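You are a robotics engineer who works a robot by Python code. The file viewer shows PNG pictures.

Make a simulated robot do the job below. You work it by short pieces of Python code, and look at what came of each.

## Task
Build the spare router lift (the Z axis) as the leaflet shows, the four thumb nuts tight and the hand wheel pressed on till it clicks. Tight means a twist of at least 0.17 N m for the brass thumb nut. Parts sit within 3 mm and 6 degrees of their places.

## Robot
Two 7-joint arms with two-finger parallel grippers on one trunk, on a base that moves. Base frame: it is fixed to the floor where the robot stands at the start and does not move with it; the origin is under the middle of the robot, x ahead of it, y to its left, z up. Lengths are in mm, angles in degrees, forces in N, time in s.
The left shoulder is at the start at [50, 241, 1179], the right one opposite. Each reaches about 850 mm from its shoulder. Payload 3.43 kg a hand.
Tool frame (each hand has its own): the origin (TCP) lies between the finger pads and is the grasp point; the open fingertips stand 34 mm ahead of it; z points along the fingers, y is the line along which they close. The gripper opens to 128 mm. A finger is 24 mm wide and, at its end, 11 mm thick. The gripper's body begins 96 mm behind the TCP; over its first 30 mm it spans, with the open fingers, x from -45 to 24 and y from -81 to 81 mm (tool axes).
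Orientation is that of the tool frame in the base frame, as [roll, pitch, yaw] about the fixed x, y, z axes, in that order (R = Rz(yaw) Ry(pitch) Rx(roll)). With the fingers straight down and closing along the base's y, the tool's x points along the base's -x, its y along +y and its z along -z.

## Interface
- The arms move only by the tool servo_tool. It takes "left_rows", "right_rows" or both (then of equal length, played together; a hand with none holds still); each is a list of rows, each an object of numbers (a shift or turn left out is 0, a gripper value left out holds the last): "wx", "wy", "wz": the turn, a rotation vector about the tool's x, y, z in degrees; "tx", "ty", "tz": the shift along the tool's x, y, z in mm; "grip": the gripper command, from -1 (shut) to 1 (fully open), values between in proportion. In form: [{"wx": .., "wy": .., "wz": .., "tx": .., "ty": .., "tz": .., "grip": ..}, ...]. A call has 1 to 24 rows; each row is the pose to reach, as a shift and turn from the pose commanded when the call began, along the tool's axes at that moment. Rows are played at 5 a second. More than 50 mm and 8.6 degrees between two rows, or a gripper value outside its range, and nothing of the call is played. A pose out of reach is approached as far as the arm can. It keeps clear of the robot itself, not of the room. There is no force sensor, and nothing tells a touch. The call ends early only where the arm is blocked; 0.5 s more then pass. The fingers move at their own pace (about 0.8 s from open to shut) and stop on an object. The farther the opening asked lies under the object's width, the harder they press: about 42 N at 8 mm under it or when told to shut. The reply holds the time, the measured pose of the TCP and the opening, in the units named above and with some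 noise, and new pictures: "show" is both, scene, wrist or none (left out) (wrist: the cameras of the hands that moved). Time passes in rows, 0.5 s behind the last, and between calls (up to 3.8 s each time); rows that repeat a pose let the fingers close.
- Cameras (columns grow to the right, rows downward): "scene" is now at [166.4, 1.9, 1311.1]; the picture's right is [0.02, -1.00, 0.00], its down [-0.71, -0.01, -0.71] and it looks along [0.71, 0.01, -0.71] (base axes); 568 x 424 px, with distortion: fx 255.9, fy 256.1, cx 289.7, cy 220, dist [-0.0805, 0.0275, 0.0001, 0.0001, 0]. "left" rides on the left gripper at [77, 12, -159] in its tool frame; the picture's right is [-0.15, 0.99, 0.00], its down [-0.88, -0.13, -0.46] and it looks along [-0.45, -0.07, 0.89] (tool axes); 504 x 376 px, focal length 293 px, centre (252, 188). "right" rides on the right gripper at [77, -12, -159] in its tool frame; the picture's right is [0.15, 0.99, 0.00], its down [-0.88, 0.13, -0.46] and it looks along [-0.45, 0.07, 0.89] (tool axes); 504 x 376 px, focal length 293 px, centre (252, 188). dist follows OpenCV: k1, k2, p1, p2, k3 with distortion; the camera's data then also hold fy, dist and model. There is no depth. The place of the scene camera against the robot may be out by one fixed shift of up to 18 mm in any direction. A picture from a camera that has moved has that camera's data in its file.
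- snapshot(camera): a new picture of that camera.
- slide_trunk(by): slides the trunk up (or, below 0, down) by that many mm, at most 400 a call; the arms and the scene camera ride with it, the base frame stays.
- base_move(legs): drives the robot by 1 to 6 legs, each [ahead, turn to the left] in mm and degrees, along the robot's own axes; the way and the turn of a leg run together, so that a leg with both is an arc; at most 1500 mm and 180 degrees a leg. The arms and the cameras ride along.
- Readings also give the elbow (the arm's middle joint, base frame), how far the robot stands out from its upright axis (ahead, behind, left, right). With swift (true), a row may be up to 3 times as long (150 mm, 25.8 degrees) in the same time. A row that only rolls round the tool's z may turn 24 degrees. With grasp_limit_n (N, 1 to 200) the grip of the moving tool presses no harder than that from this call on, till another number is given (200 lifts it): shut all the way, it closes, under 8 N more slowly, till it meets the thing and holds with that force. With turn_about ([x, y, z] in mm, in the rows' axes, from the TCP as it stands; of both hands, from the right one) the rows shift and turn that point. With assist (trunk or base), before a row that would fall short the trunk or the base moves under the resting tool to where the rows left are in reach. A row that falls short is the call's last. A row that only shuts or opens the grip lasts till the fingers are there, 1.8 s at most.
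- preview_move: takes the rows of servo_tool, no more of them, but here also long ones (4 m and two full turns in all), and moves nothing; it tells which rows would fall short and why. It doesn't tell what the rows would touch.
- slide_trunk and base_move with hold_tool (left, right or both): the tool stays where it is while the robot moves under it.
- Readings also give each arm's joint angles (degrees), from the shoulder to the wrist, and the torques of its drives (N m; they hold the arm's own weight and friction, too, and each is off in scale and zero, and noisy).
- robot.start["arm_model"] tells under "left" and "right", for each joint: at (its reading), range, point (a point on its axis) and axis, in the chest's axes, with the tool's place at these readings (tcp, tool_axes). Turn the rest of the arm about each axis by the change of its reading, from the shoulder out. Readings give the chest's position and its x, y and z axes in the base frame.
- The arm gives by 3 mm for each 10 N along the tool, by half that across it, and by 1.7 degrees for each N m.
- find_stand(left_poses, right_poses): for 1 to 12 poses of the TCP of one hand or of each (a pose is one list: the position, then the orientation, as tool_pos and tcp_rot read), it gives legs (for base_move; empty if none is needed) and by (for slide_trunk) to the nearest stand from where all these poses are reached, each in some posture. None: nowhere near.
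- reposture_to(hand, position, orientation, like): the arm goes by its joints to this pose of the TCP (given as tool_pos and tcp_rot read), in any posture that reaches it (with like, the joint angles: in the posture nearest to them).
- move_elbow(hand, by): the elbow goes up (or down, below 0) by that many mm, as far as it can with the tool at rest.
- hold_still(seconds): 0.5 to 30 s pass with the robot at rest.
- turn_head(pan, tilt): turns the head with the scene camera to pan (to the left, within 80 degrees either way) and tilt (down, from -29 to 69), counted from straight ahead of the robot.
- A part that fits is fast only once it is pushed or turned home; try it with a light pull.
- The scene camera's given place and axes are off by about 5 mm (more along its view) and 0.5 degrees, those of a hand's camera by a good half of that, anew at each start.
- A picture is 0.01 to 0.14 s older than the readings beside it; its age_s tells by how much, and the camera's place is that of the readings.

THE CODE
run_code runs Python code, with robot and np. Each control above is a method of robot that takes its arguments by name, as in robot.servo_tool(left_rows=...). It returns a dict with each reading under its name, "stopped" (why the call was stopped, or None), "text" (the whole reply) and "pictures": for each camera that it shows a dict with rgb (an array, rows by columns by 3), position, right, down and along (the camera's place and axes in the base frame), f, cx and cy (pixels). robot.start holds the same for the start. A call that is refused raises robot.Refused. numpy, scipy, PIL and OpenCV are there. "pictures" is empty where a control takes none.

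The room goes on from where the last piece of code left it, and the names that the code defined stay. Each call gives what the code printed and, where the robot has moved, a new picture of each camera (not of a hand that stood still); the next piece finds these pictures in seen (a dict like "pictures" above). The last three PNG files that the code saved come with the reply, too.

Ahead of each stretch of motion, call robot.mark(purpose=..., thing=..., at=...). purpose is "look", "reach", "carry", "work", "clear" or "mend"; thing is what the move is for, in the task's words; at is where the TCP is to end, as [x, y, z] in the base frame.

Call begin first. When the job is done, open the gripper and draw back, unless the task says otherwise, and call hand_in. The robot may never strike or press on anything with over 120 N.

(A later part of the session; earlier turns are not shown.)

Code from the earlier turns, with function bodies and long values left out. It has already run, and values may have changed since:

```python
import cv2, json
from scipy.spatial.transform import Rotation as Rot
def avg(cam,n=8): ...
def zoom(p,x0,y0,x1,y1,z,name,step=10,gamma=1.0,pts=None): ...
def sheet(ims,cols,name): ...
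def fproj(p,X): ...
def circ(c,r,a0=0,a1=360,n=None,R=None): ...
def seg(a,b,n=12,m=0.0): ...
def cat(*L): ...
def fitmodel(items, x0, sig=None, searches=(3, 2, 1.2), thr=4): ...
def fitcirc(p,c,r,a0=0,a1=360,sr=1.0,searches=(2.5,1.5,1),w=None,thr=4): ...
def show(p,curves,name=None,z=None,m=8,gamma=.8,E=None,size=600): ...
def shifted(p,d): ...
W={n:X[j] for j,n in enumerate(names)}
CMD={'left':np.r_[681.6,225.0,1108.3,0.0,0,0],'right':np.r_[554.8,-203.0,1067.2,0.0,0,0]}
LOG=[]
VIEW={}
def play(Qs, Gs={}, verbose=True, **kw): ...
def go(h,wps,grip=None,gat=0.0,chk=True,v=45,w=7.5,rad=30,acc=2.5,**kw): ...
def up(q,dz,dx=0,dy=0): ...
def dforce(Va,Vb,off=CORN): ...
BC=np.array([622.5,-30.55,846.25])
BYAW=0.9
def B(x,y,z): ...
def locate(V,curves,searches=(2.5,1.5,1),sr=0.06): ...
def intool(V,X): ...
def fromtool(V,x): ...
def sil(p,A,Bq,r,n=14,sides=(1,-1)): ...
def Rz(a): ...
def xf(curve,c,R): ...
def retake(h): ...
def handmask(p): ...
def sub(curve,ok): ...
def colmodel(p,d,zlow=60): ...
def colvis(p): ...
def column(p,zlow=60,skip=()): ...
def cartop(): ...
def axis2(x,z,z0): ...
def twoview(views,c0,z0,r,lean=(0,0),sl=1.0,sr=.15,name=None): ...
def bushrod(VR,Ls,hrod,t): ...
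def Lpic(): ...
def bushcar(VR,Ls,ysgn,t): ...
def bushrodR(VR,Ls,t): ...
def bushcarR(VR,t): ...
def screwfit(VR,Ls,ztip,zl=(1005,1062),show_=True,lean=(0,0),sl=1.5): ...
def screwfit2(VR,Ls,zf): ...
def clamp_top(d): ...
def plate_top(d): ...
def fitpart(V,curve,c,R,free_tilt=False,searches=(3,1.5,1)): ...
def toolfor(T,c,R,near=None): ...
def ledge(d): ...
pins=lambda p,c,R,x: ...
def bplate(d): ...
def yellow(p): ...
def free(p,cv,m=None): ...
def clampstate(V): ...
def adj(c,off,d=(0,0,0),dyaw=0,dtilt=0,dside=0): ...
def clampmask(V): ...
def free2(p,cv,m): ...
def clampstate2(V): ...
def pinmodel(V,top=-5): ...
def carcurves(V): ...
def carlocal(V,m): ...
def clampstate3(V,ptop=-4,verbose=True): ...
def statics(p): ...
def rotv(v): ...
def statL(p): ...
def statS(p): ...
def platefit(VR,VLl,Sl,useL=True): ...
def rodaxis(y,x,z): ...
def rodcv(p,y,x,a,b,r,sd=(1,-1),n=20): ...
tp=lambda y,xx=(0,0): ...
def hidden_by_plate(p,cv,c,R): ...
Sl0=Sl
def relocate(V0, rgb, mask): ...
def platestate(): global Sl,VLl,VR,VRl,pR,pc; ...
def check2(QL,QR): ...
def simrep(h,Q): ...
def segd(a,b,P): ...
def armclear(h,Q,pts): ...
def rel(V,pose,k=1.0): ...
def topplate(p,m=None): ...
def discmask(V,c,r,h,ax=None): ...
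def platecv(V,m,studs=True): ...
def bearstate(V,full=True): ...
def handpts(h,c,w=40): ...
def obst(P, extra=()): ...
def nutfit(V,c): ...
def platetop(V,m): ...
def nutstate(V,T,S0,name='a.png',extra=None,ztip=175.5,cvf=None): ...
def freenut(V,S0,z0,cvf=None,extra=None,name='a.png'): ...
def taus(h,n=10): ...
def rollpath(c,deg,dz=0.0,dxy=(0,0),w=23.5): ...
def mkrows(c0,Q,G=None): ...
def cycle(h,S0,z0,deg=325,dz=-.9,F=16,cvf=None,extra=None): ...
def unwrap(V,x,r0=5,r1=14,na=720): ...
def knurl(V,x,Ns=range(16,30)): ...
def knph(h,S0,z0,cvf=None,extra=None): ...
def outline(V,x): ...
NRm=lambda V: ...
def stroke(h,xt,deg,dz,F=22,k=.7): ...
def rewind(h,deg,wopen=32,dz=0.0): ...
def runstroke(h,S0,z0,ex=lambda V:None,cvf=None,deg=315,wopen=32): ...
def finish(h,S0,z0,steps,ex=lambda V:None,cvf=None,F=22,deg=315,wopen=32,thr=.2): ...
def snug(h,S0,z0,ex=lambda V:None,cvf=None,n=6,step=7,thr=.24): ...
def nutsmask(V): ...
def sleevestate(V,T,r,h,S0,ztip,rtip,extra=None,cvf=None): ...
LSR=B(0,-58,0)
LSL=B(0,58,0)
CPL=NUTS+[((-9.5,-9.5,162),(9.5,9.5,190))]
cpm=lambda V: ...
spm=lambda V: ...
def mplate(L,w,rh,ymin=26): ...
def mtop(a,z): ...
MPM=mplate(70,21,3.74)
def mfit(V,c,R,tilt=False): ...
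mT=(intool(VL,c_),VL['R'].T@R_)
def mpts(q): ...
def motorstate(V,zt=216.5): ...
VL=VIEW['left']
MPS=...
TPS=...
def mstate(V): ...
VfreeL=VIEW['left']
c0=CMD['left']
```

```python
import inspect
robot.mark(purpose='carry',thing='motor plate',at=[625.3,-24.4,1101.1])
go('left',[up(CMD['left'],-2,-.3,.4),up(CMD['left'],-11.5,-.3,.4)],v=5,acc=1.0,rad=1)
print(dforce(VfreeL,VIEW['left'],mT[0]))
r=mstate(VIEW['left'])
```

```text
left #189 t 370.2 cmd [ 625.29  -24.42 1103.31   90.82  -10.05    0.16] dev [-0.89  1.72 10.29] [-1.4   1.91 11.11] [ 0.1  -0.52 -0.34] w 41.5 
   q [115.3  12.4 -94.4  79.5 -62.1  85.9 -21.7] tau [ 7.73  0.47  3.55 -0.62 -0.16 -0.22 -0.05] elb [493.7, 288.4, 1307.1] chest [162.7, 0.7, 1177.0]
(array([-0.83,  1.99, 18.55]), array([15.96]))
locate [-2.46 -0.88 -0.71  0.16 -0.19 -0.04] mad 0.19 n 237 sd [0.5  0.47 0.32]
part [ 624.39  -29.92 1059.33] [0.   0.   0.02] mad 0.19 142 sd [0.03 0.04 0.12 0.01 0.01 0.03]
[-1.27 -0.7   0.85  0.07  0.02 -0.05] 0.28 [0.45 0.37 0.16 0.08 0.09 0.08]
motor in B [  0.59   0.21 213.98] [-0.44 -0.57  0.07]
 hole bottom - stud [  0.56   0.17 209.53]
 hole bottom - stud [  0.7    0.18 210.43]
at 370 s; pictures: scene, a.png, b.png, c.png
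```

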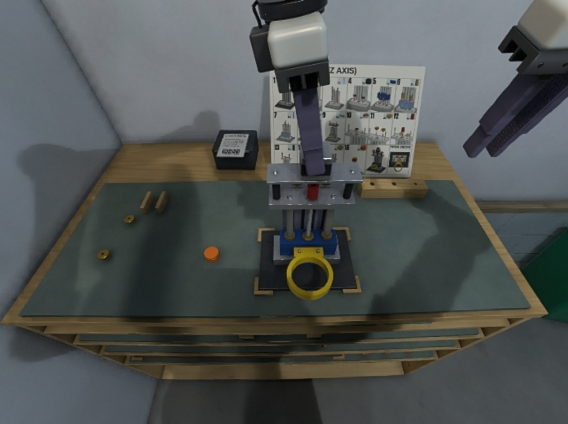

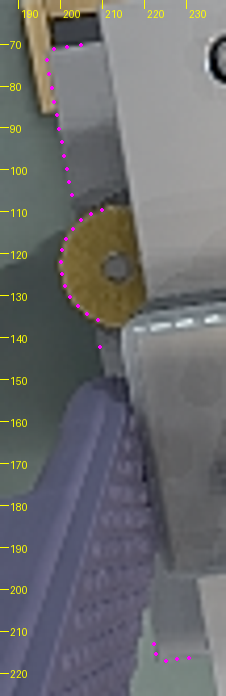

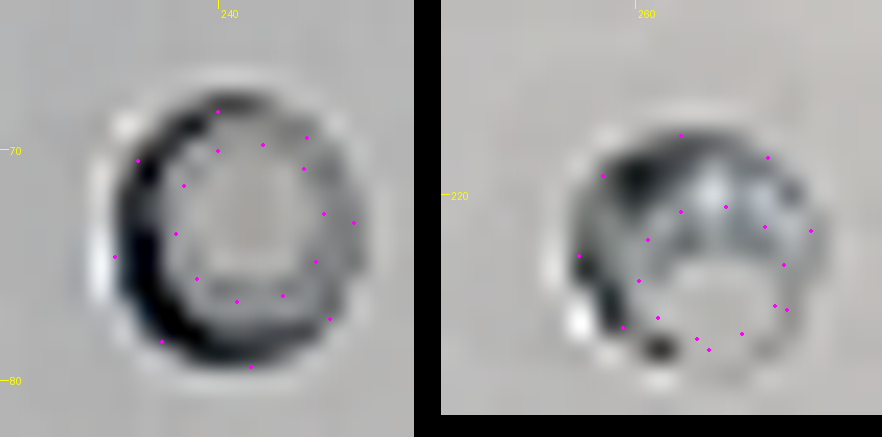

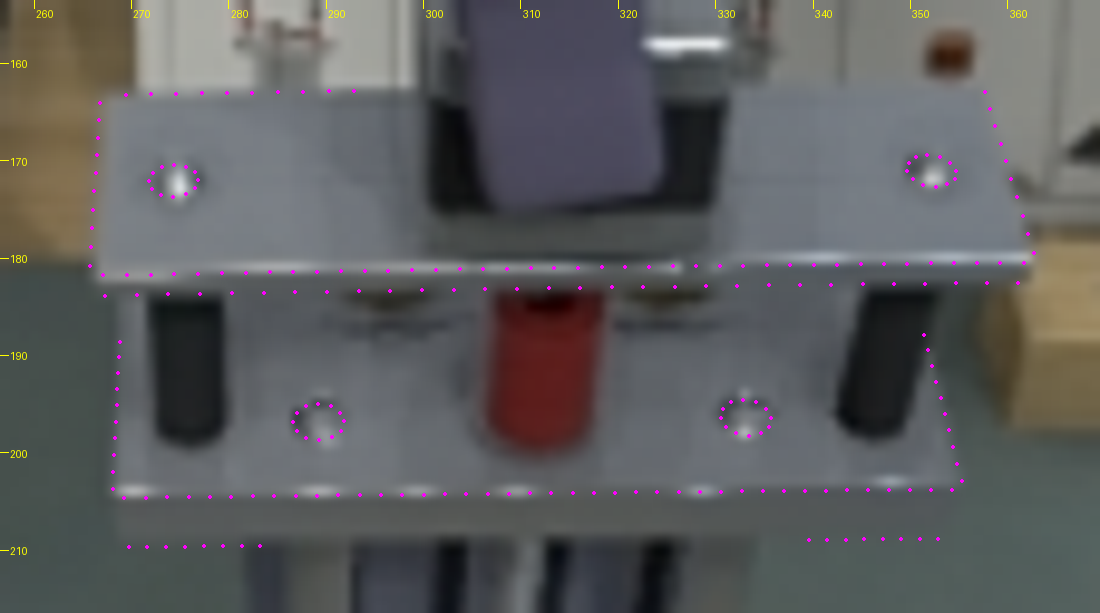

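```python
print(list(W.keys()))
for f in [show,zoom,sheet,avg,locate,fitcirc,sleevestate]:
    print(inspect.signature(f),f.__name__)
print(CPL, mT)
Sn=dict(Sl0);Sn['rgb']=avg('scene',16)['rgb']
Sn=locate(Sn,[TPS,sub(statS(Sn),statS(Sn)[0][:,2]<BC[2]+140),sil(Sn,LSL+[0,0,166],LSL+[0,0,194],6.5,8),sil(Sn,LSR+[0,0,166],LSR+[0,0,194],6.5,8)],sr=.1)
a=show(Sn,[circ(B(0,0,190),4.2,n=16),circ(B(0,0,190),9.5,n=24)],size=700,m=10,gamma=.5)
im=Sn['rgb'][172:204,296:328].astype(float)
im=np.clip((im/255)**.5*255*1.3,0,255).astype(np.uint8)
from PIL import Image
b=Image.fromarray(cv2.resize(im,(700,700),interpolation=cv2.INTER_CUBIC))
sheet([a,b],2,'a.png')
Image.fromarray(cv2.resize(VIEW['left']['rgb'].astype(np.uint8),None,fx=2.5,fy=2.5,interpolation=cv2.INTER_CUBIC)).save('b.png')
```

```text
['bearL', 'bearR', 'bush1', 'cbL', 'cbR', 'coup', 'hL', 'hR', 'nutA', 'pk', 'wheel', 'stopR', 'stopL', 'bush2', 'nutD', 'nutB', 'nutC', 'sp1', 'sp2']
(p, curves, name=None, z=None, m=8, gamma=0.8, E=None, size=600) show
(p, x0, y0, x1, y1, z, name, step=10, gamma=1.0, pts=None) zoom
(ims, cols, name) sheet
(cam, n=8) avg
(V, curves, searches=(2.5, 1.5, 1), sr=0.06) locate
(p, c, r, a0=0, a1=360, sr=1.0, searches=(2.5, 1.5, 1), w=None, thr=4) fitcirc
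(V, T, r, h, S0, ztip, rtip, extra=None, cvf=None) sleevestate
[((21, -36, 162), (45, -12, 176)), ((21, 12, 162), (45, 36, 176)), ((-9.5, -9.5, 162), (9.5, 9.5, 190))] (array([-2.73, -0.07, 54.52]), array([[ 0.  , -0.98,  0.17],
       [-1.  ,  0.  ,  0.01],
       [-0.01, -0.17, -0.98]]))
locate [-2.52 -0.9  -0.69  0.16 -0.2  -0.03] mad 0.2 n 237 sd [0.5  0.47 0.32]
at 370 s; pictures: a.png, b.png
```

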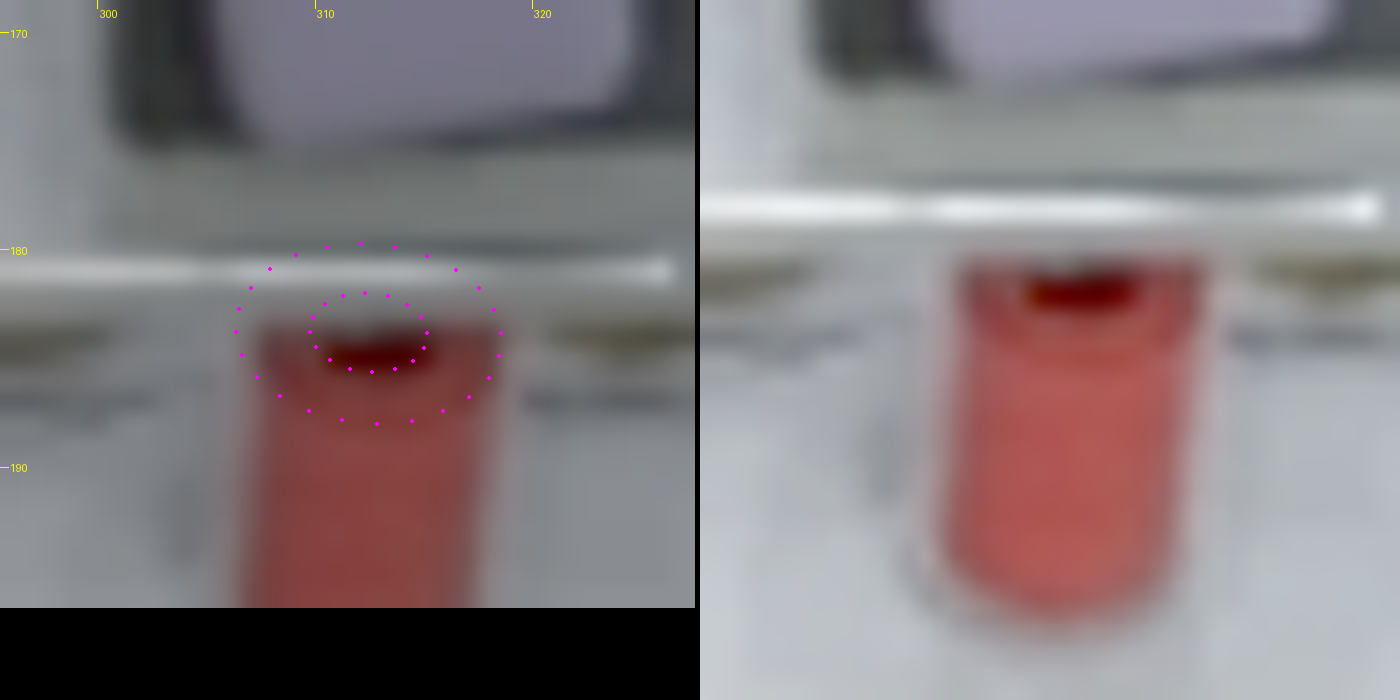

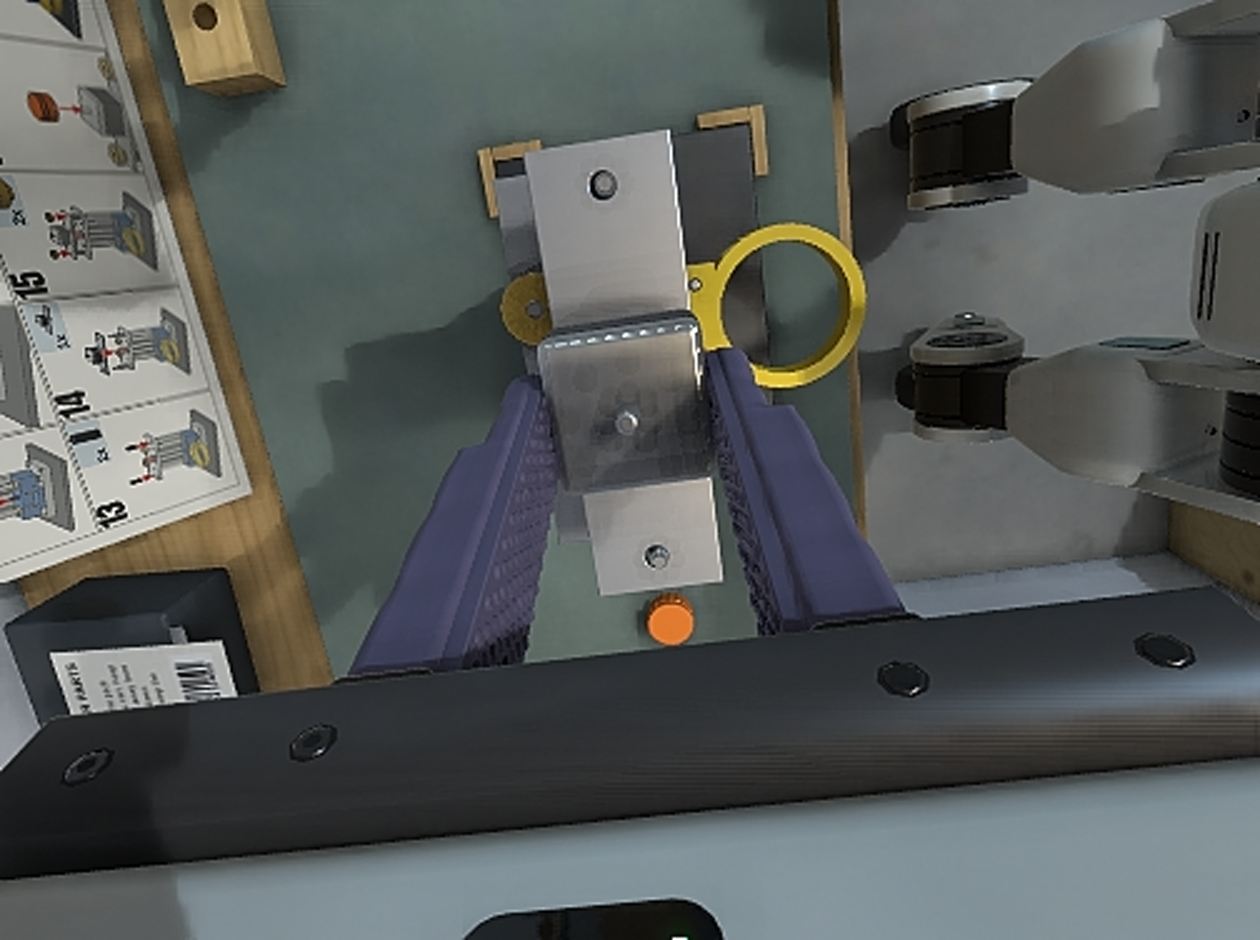

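```python
for V in LOG[-6:]:
    print(V['clock'],V['cmd'],V['Pr']-V['cmd'][:3],V['Pc']-V['cmd'][:3],fromtool(V,mT[0]),V['tau'])
V=VIEW['left']
ims=[]
for Vv in (LOG[-2],LOG[-1]):
    c=fromtool(Vv,mT[0]);R=Vv['R']@mT[1]
    for s in(-1,1):
        u=fproj(Vv,(c+R@[0,58*s,0])[None])[0].round().astype(int)
        im=Vv['rgb'][u[1]-10:u[1]+11,u[0]-10:u[0]+11].astype(np.uint8)
        ims.append(Image.fromarray(cv2.resize(im,(440,440),interpolation=cv2.INTER_CUBIC)))
sheet(ims,2,'a.png')
```

```text
359.5 [786.35 366.7  938.48  91.5  -10.     0.  ] [-1.05  0.1  -0.68] [-1.2  -0.48 -0.86] [785.64 359.68 883.55] [16.05  0.65  5.41 -0.41  0.08 -0.11  0.04]
362.3 [788.75 368.1  894.76  90.61 -10.     0.1 ] [-1.65  0.2  -0.66] [-1.49  1.33 -0.56] [786.94 362.03 839.99] [16.03  0.69  4.99 -0.71 -0.04 -0.01  0.06]
366.5 [ 622.48  -23.72 1131.41   90.92  -10.05    0.16] [-1.28 -0.08  0.69] [-0.03  0.47 -0.02] [ 621.56  -30.25 1077.57] [14.4   2.49 10.34 -2.27  0.09 -0.32 -0.11]
367.8 [ 625.79  -24.02 1122.81   90.82  -10.05    0.16] [-1.49  0.62  0.99] [-0.23  2.56 -0.5 ] [ 624.66  -29.14 1068.88] [14.26  1.76 10.33 -2.63  0.05 -0.39 -0.01]
369.1 [ 625.59  -24.82 1114.81   90.82  -10.05    0.16] [-0.69  0.82  0.19] [-0.36 -0.08  1.04] [ 624.87  -31.15 1061.25] [14.37  2.43 10.47 -2.61  0.05 -0.37 -0.04]
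370.2 [ 625.29  -24.42 1103.31   90.82  -10.05    0.16] [-0.89  1.72 10.29] [-1.4   1.91 11.11] [ 624.5   -29.92 1059.91] [ 7.73  0.47  3.55 -0.62 -0.16 -0.22 -0.05]
at 370 s; pictures: a.png
```

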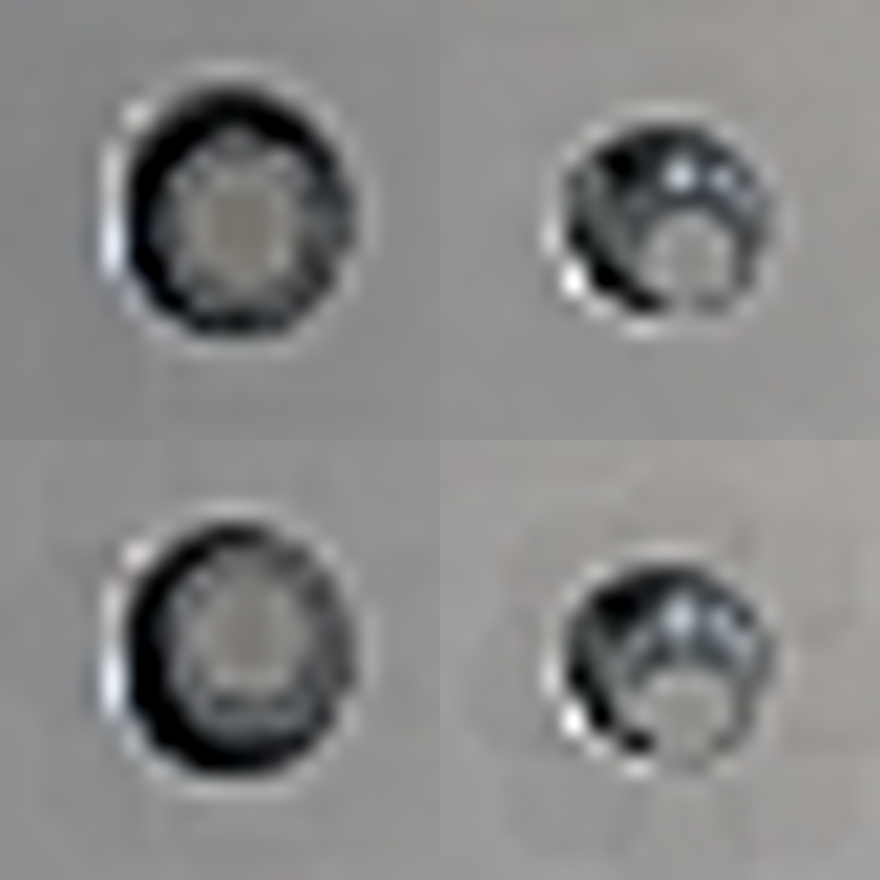

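```python
robot.mark(purpose='mend',thing='motor plate',at=[624.5,-24.5,1113.5])
c0=CMD['left'].copy()
go('left',[up(c0,10.2,-.8,-.1)],v=8,acc=1.0,rad=1)
print(dforce(VfreeL,VIEW['left'],mT[0]))
r=mstate(VIEW['left'])
def holes(Vs,name='c.png'):
    ims=[]
    for Vv in Vs:
        c=fromtool(Vv,mT[0]);R=Vv['R']@mT[1]
        for s in(-1,1):
            u=fproj(Vv,(c+R@[0,58*s,0])[None])[0].round().astype(int)
            im=Vv['rgb'][u[1]-10:u[1]+11,u[0]-10:u[0]+11].astype(np.uint8)
            ims.append(Image.fromarray(cv2.resize(im,(440,440),interpolation=cv2.INTER_CUBIC)))
    sheet(ims,2,name)
holes([VIEW['left']],'a.png')
```

```text
left #190 t 371.1 cmd [ 624.49  -24.52 1113.51   90.82  -10.05    0.16] dev [-0.59 -1.48 -0.11] [-0.69  1.18  0.3 ] [ 0.02 -0.05  0.08] w 41.5 
   q [115.5  12.  -94.2  79.1 -61.8  86.5 -21.6] tau [14.74  1.49 10.93 -2.85  0.1  -0.35 -0.06] elb [488.9, 286.9, 1307.4] chest [163.8, -0.4, 1175.9]
(array([ 0.24, -0.23, -1.5 ]), array([-1.17]))
locate [-1.09 -1.21 -1.33  0.16 -0.12 -0.04] mad 0.19 n 237 sd [0.5  0.47 0.32]
part [ 623.7   -31.53 1058.93] [0.   0.   0.04] mad 0.21 144 sd [0.03 0.04 0.12 0.01 0.01 0.03]
[-1.97 -0.97  1.08  0.2  -0.03  0.08] 0.22 [0.44 0.35 0.15 0.07 0.09 0.08]
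motor in B [ -0.71  -1.14 213.9 ] [ 0.15 -0.21  0.06]
 hole bottom - stud [ -0.75  -1.13 210.05]
 hole bottom - stud [ -0.63  -1.13 209.75]
at 371 s; pictures: scene, b.png, c.png, a.png
```

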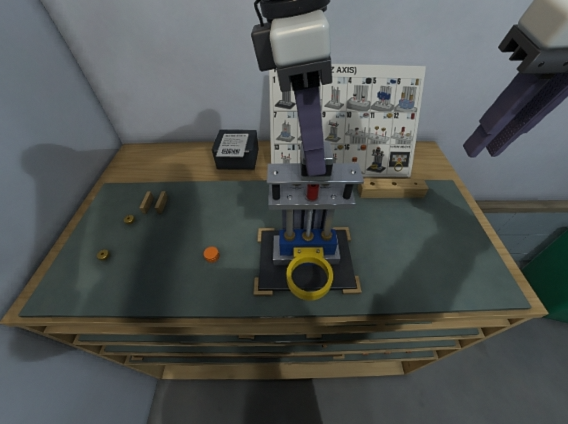

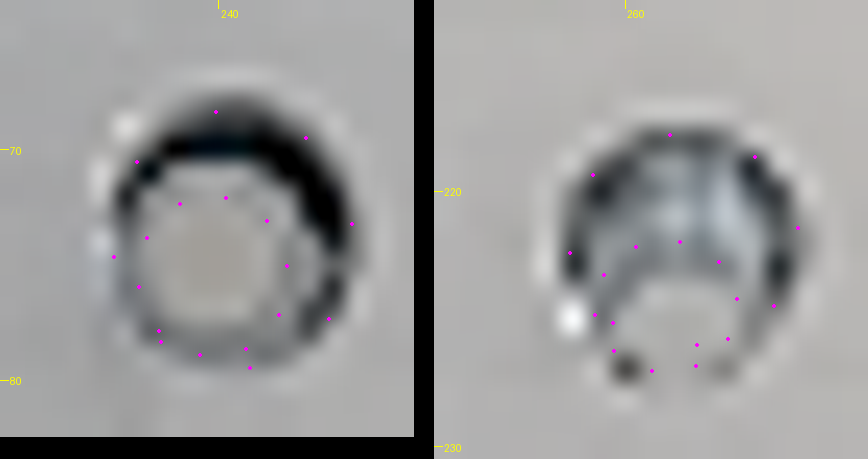

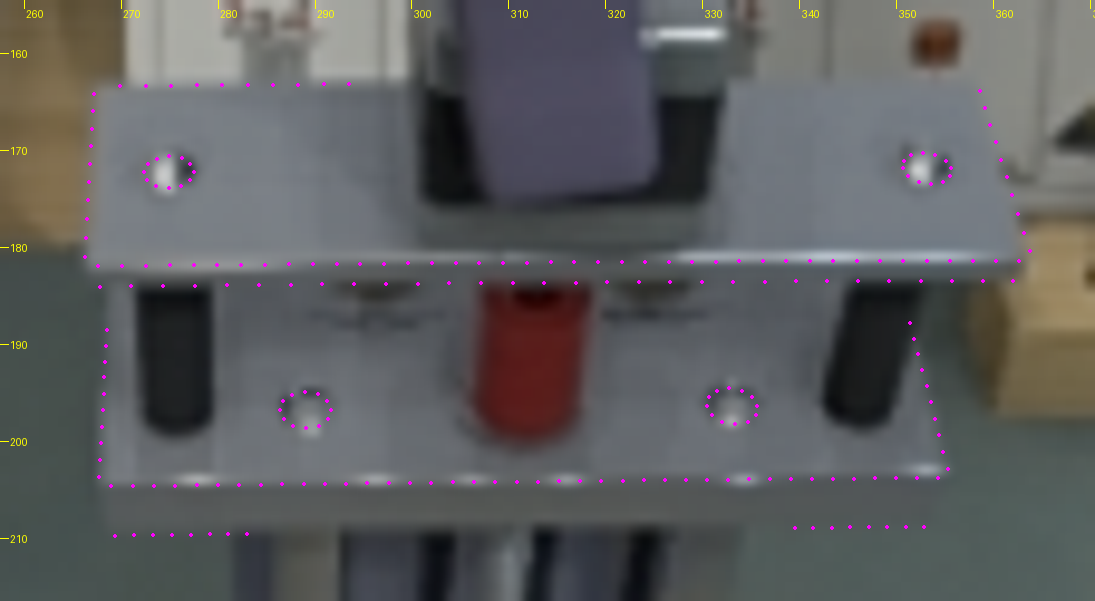

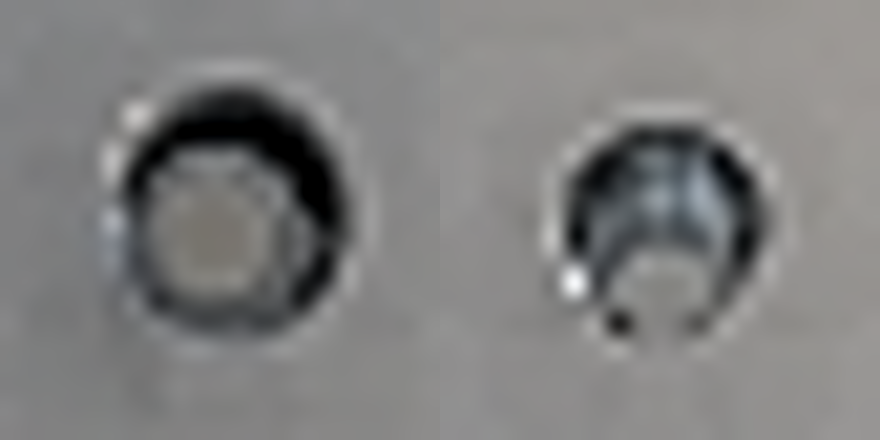

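```python
S1=Sn
S2=dict(Sl0);S2['rgb']=avg('scene',24)['rgb']
S2=locate(S2,[TPS,sub(statS(S2),statS(S2)[0][:,2]<BC[2]+140),sil(S2,LSL+[0,0,166],LSL+[0,0,194],6.5,8),sil(S2,LSR+[0,0,166],LSR+[0,0,194],6.5,8)],sr=.1)
np.set_printoptions(linewidth=200)
for S in(S1,S2):
    print(fproj(S,np.array([B(0,0,190),B(-4.2,0,190),B(0,4.2,190),B(0,-4.2,190)])))
    g=S['rgb'][181:189,305:320].astype(float)
    print((g@[.299,.587,.114]).round().astype(int))
ims=[]
for S in(S1,S2):
    g=S['rgb'][176:196,302:324].astype(float)@[.299,.587,.114]
    ims.append(Image.fromarray(cv2.resize(np.clip(g*3,0,255).astype(np.uint8),None,fx=32,fy=32,interpolation=cv2.INTER_CUBIC)).convert('RGB'))
sheet(ims,2,'a.png')
# the leaflet's step 14 as the left camera sees it
im=VIEW['left']['rgb'][90:200,0:110].astype(np.uint8)
Image.fromarray(cv2.resize(np.rot90(im,-1).copy(),None,fx=8,fy=8,interpolation=cv2.INTER_CUBIC)).save('b.png')
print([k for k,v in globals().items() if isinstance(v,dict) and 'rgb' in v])
```

```text
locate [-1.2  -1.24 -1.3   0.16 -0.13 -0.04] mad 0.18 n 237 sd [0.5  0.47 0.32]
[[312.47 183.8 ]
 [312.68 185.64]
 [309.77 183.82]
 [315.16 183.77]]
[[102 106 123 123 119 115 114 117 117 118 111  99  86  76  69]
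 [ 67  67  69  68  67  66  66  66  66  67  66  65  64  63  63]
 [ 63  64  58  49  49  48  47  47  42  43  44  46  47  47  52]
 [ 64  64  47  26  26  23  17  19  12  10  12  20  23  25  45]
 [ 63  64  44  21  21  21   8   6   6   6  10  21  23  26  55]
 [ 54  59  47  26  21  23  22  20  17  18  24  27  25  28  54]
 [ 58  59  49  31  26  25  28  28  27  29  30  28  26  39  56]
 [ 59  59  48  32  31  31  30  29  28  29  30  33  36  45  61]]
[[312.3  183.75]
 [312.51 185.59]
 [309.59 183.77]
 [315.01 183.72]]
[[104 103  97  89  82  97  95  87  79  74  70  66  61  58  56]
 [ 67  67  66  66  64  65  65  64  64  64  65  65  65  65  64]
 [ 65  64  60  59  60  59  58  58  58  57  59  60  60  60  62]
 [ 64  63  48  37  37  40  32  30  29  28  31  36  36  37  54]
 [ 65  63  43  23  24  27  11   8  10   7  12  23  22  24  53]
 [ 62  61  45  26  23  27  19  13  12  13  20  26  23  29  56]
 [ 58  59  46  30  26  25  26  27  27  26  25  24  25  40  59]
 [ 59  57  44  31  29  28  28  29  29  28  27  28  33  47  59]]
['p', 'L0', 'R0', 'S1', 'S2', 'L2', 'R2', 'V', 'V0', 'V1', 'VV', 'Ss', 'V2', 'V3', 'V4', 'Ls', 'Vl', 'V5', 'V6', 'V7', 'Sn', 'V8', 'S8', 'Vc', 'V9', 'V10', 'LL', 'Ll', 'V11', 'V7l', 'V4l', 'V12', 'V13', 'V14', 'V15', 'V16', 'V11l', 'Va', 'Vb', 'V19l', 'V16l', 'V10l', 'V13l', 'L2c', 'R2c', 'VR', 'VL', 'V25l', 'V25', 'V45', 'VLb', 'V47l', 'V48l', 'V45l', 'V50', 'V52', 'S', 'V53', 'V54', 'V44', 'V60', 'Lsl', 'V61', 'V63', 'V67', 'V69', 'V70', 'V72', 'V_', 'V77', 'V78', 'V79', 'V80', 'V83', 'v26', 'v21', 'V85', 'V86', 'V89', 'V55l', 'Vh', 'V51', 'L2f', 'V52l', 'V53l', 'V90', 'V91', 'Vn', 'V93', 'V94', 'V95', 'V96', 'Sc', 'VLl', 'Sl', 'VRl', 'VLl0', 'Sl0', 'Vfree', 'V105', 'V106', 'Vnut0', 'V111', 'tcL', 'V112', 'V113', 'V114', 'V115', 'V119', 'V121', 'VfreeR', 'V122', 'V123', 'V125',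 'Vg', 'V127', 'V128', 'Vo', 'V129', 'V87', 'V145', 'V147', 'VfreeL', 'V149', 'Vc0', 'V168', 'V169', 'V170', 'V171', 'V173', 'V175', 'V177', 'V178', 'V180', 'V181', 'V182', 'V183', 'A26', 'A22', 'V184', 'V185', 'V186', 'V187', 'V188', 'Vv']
at 371 s; pictures: a.png, b.png
```

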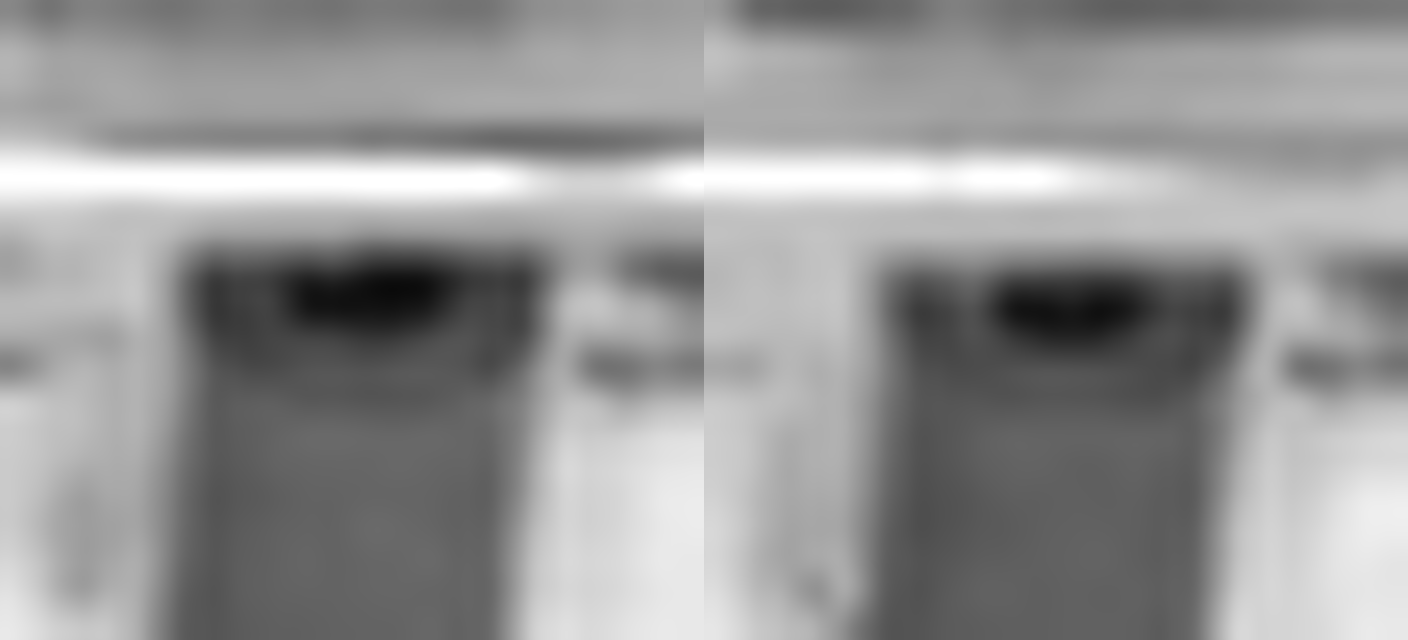

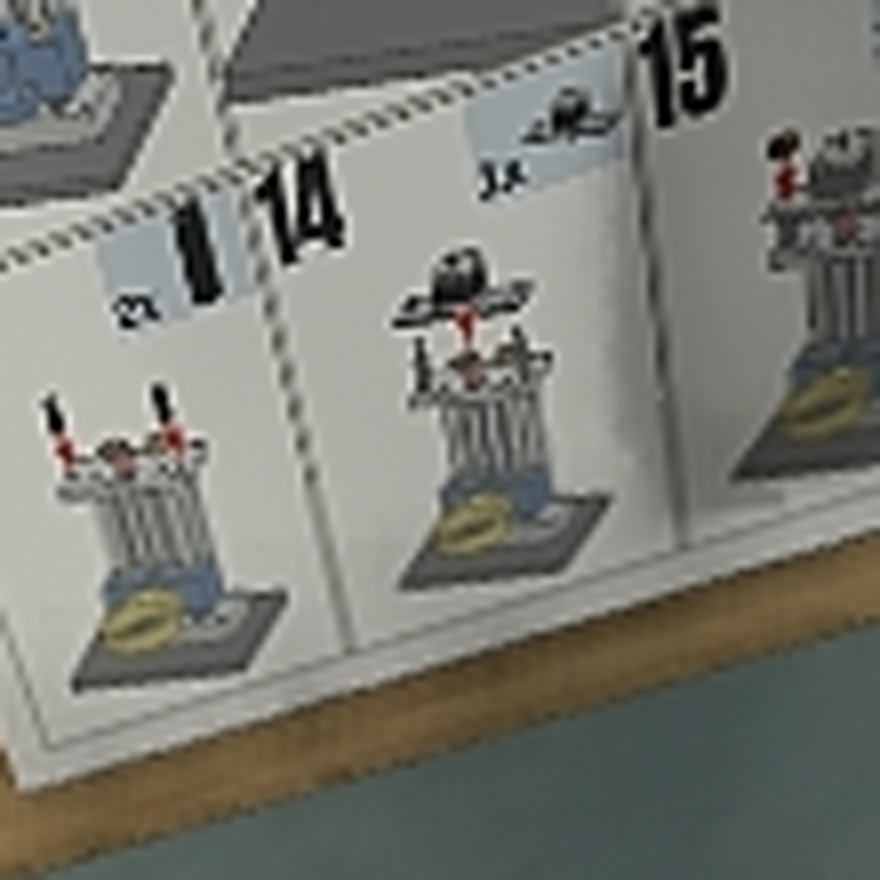

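```python
robot.mark(purpose='mend',thing='motor plate',at=[625.1,-24.1,1111.7])
c0=CMD['left'].copy()
play({'left':np.array([up(c0,-.3,.35,.25),up(c0,-.9,.6,.4),up(c0,-1.8,.6,.4)])})
print(dforce(VfreeL,VIEW['left'],mT[0]))
r=mstate(VIEW['left'])
holes([VIEW['left']],'a.png')
```

```text
left #191 t 372.0 cmd [ 625.09  -24.12 1111.71   90.82  -10.05    0.16] dev [-0.59  0.62  0.39] [0.01 1.58 0.21] [-0.05 -0.15  0.09] w 41.5 
   q [115.3  12.2 -94.3  79.3 -61.9  86.3 -21.6] tau [14.01  1.8  10.57 -2.36  0.01 -0.45 -0.03] elb [492.8, 285.4, 1304.8] chest [163.8, -0.3, 1176.2]
(array([-0.13,  0.21,  0.17]), array([-0.11]))
locate [-1.05 -1.18 -0.92  0.16 -0.1  -0.02] mad 0.17 n 239 sd [0.49 0.47 0.31]
part [ 624.62  -29.98 1057.35] [0.   0.   0.04] mad 0.23 144 sd [0.03 0.04 0.12 0.01 0.01 0.03]
[-2.52 -1.4   0.81  0.18 -0.09 -0.04] 0.3 [0.45 0.37 0.17 0.08 0.09 0.07]
motor in B [ -0.01  -0.14 212.05] [ 0.03 -0.25 -0.12]
 hole bottom - stud [  0.14  -0.13 208.08]
 hole bottom - stud [ -0.11  -0.13 208.02]
at 372 s; pictures: scene, b.png, c.png, a.png
```

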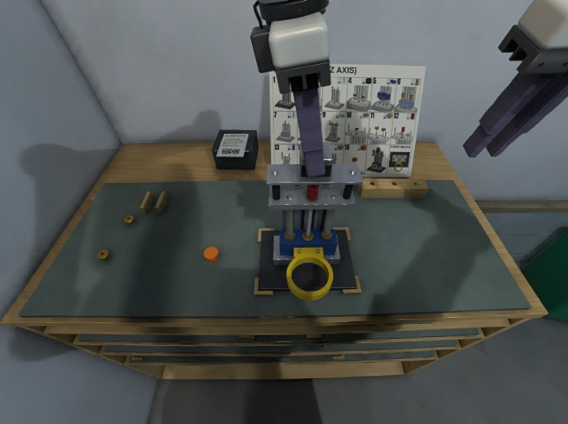

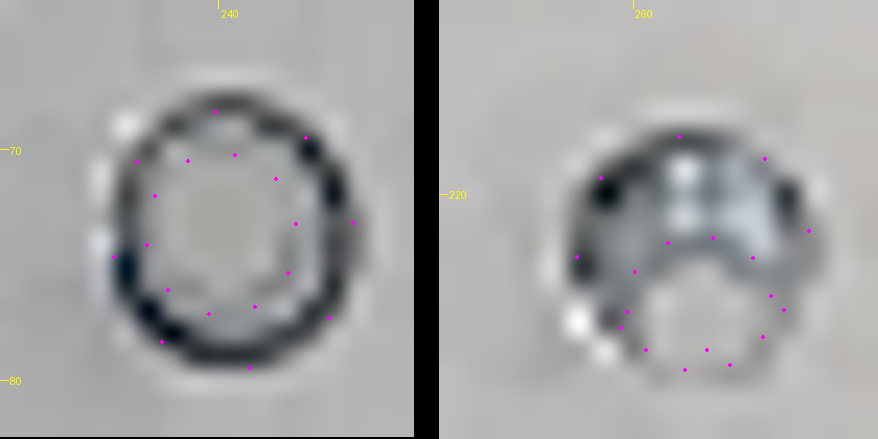

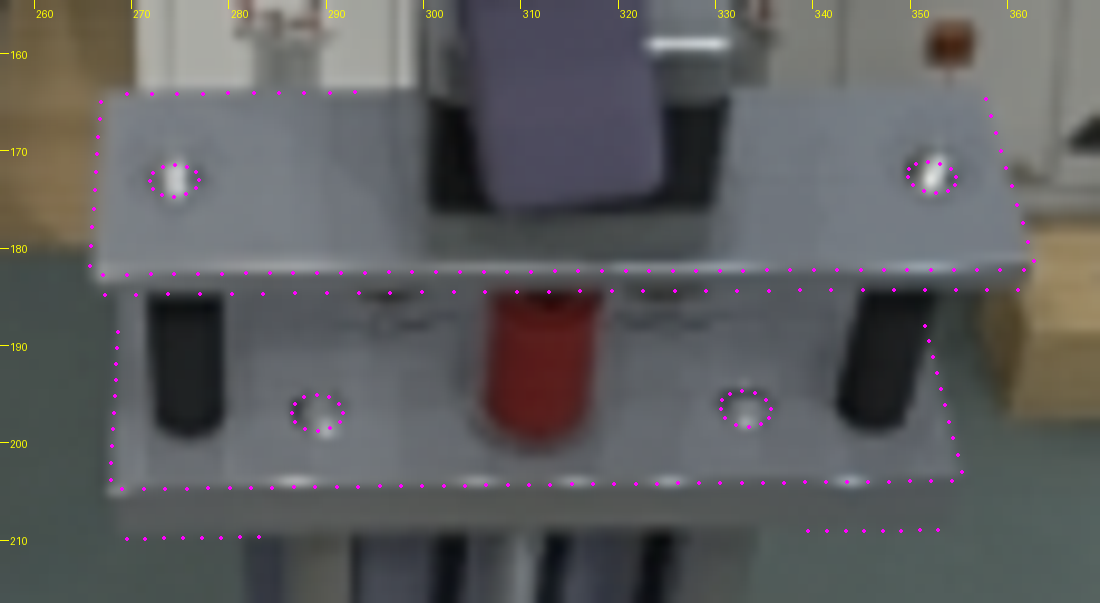

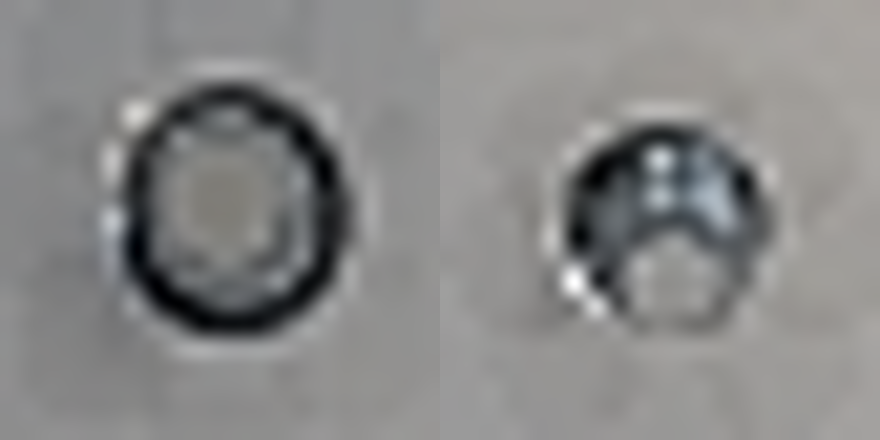

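```python
robot.mark(purpose='carry',thing='motor plate',at=[625.1,-24.3,1100.7])
c0=CMD['left'].copy()
go('left',[up(c0,-11,0,-.15)],v=3,acc=1.0,rad=1)
print(dforce(VfreeL,VIEW['left'],mT[0]))
r=mstate(VIEW['left'])
holes([VIEW['left']],'a.png')
```

```text
left #192 t 373.4 cmd [ 625.09  -24.27 1100.71   90.82  -10.05    0.16] dev [-0.89  0.97  2.39] [-0.63  1.07  2.19] [0.05 0.02 0.07] w 41.5 
   q [114.5  12.4 -94.8  80.3 -62.7  85.3 -21.2] tau [12.93  1.72  9.13 -1.91  0.   -0.48 -0.05] elb [492.5, 288.5, 1303.4] chest [163.5, -0.3, 1176.3]
(array([-0.28,  0.78,  3.82]), array([2.82]))
locate [-0.68 -1.31 -0.78  0.15 -0.06  0.02] mad 0.16 n 229 sd [0.51 0.48 0.31]
part [ 624.2   -30.06 1048.24] [0.   0.   0.01] mad 0.21 144 sd [0.03 0.04 0.12 0.01 0.01 0.03]
[-2.2  -0.68  1.82 -0.   -0.03  0.31] 0.32 [0.43 0.37 0.17 0.08 0.09 0.09]
motor in B [ -0.59  -0.13 203.81] [ 0.02 -0.21  0.31]
 hole bottom - stud [ -0.89  -0.13 199.83]
 hole bottom - stud [ -0.27  -0.13 199.79]
at 373 s; pictures: scene, left, b.png, c.png, a.png
```

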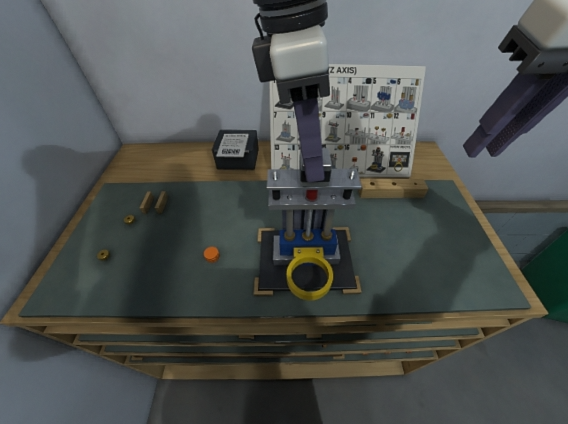

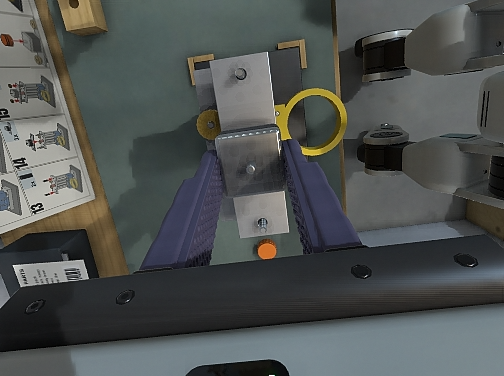

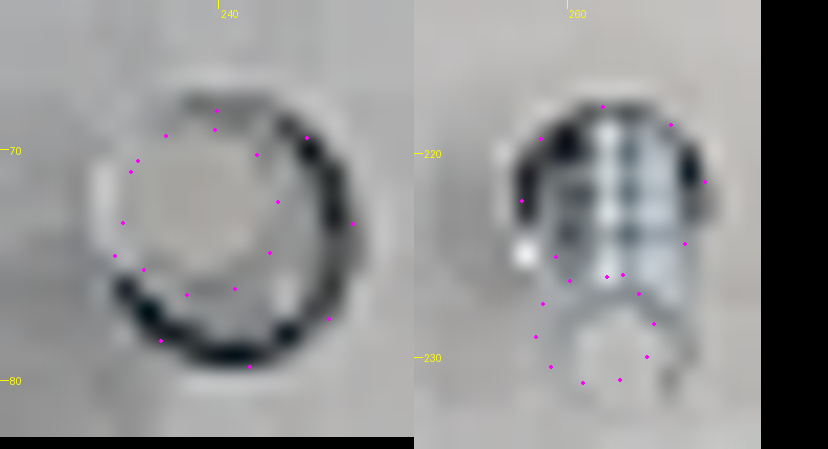

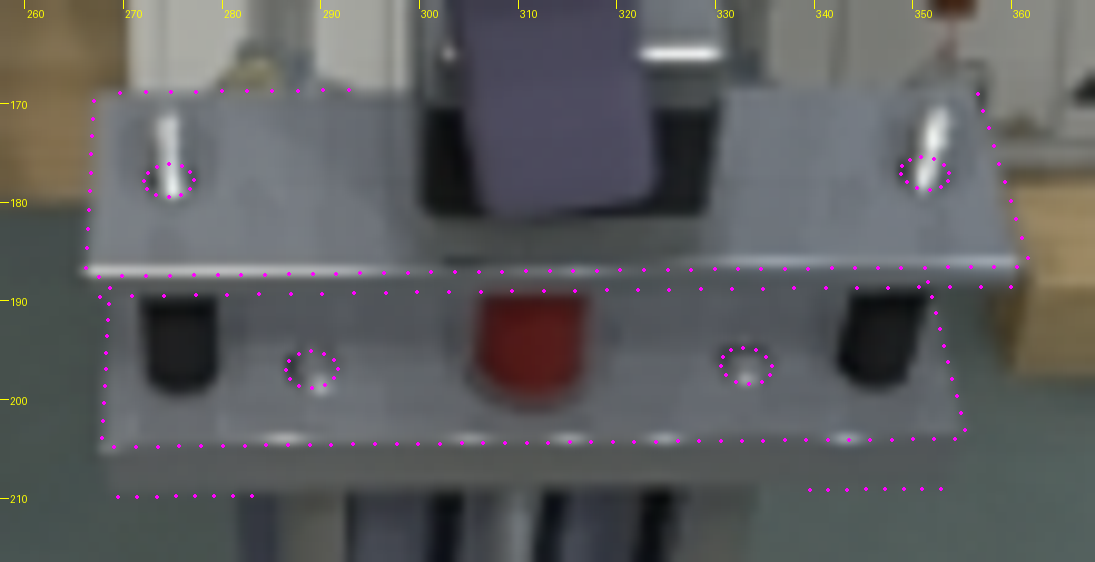

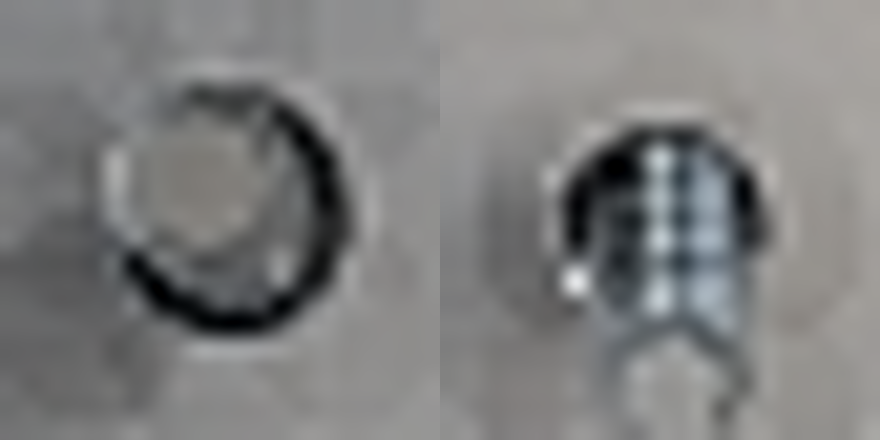

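```python
robot.mark(purpose='work',thing='motor plate',at=[625.1,-24.3,1098.2])
c0=CMD['left'].copy()
play({'left':np.array([up(c0,-1.2,0,-.2),up(c0,-2.5,0,-.4)])})
print(dforce(VfreeL,VIEW['left'],mT[0]))
for V in LOG[-4:]: print(V['Pr'],V['Pc'],fromtool(V,mT[0]))
r=mstate(VIEW['left'])
```

```text
left #193 t 373.8 cmd [ 625.09  -24.67 1098.21   90.82  -10.05    0.16] dev [-0.99  1.47  4.89] [-0.72  1.55  4.69] [ 0.04  0.05 -0.02] w 41.5 
   q [114.5  12.4 -94.8  80.3 -62.7  85.2 -21.2] tau [11.03  1.38  7.37 -1.3  -0.06 -0.31 -0.03] elb [492.5, 288.5, 1303.4] chest [163.3, -0.2, 1176.3]
(array([-0.3 ,  0.92,  8.75]), array([7.57]))
[ 623.9  -26.  1113.4] [ 623.8   -23.35 1113.81] [ 623.79  -31.55 1059.45]
[ 624.5  -23.5 1112.1] [ 625.1   -22.55 1111.92] [ 624.72  -29.99 1057.87]
[ 624.2  -23.3 1103.1] [ 624.46  -23.21 1102.9 ] [ 624.28  -30.06 1048.83]
[ 624.1  -23.2 1103.1] [ 624.37  -23.13 1102.91] [ 624.27  -29.94 1048.83]
locate [-1.02 -1.27 -0.78  0.15 -0.09  0.02] mad 0.17 n 229 sd [0.51 0.48 0.31]
part [ 624.2   -29.94 1048.25] [0.   0.   0.02] mad 0.21 142 sd [0.03 0.04 0.12 0.01 0.01 0.03]
[-2.19 -0.86  1.78  0.   -0.04  0.35] 0.32 [0.43 0.37 0.16 0.07 0.09 0.09]
motor in B [ -0.6   -0.17 203.79] [ 0.05 -0.3   0.36]
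 hole bottom - stud [ -0.94  -0.17 199.84]
 hole bottom - stud [ -0.22  -0.16 199.74]
at 374 s; pictures: scene, a.png, b.png, c.png
```

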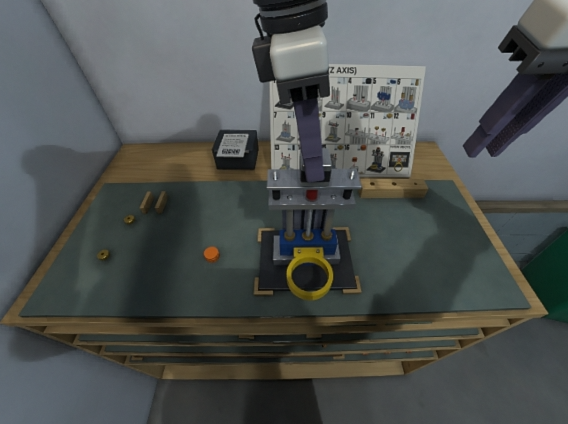

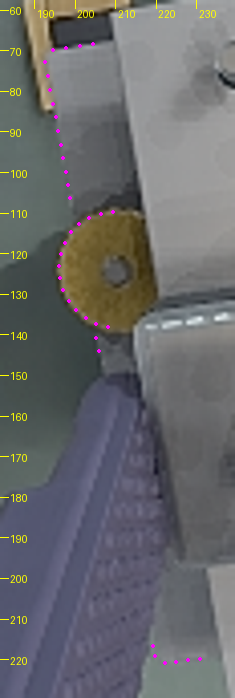

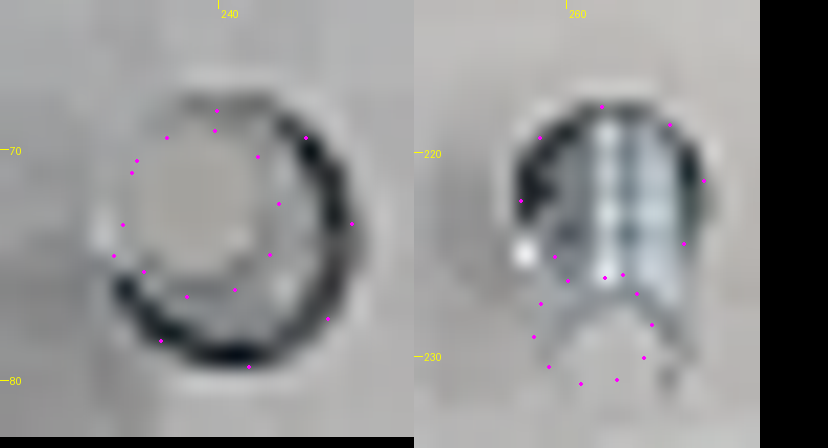

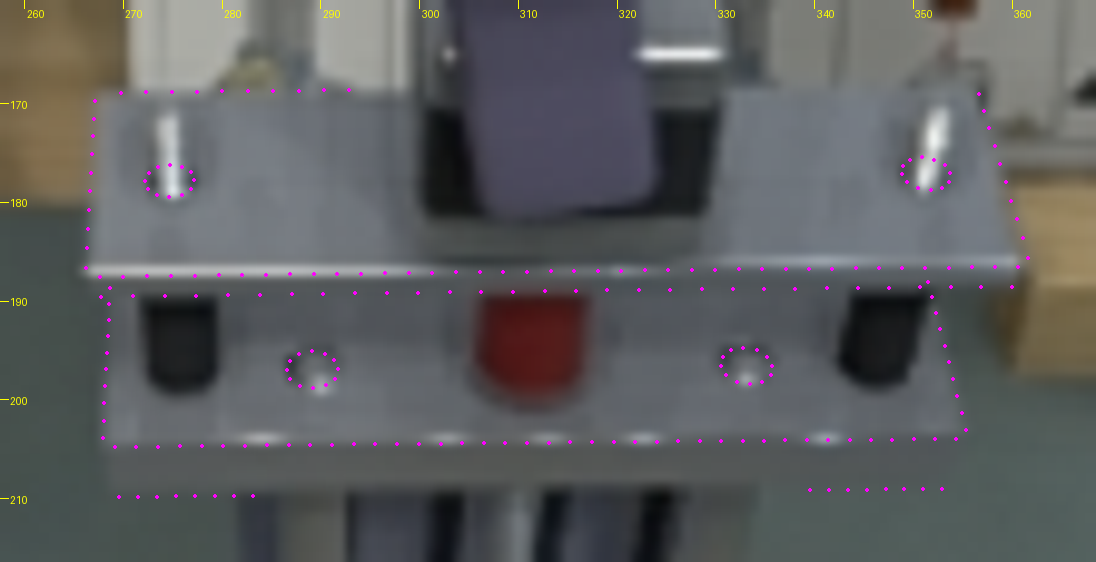

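```python
print([k for k in LOG[-1].keys()])
last={}
cands=[]
for i,V in enumerate(LOG):
    h='left' if intool(V,V['position'])[1]>0 else 'right'
    V['h']=h
    o='right' if h=='left' else 'left'
    last[h]=(i,V)
    if o in last:
        j,U=last[o]
        X=fromtool(U,np.array([0,0,15.]))
        d=(X-V['position'])@V['along']
        if d>50:
            u=fproj(V,X[None])[0]
            if 20<u[0]<480 and 20<u[1]<356 and d<330:
                vd=(X-V['position'])/np.linalg.norm(X-V['position'])
                cands.append((i,j,h,round(d),u.round(),(U['R'].T@vd).round(2),U['w']))
for c in cands: print(c)
```

```text
['position', 'right', 'down', 'along', 'f', 'cx', 'cy', 'rgb', 'P', 'R', 'h', 'cmd', 'w', 'q', 'tau', 'chest', 'Pc', 'Pr', 'clock', 'mask']
(46, 44, 'left', 326, array([ 48., 134.]), array([-0.15, -0.6 ,  0.79]), 32.8)
(47, 44, 'left', 325, array([ 47., 138.]), array([-0.16, -0.6 ,  0.78]), 32.8)
(55, 44, 'left', 253, array([ 40., 252.]), array([-0.15, -0.64,  0.75]), 32.8)
(56, 44, 'left', 252, array([ 41., 253.]), array([-0.15, -0.64,  0.75]), 32.8)
(57, 44, 'left', 251, array([ 41., 253.]), array([-0.15, -0.64,  0.75]), 32.8)
(60, 58, 'right', 269, array([440., 208.]), array([-0.21,  0.93,  0.29]), 93.2)
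(61, 58, 'right', 260, array([445., 227.]), array([-0.23,  0.94,  0.24]), 93.2)
(62, 58, 'right', 257, array([447., 231.]), array([-0.24,  0.94,  0.23]), 93.2)
(79, 58, 'right', 287, array([465., 204.]), array([-0.06,  0.93,  0.35]), 93.2)
(136, 120, 'right', 321, array([97., 35.]), array([-0.4 , -0.13,  0.91]), 23.8)
(144, 143, 'left', 190, array([272.,  95.]), array([ 0.14, -0.11,  0.98]), 22.6)
(179, 178, 'left', 236, array([379.,  82.]), array([-0.36,  0.38,  0.85]), 11.9)
at 374 s; pictures: none, as the robot has not moved
```

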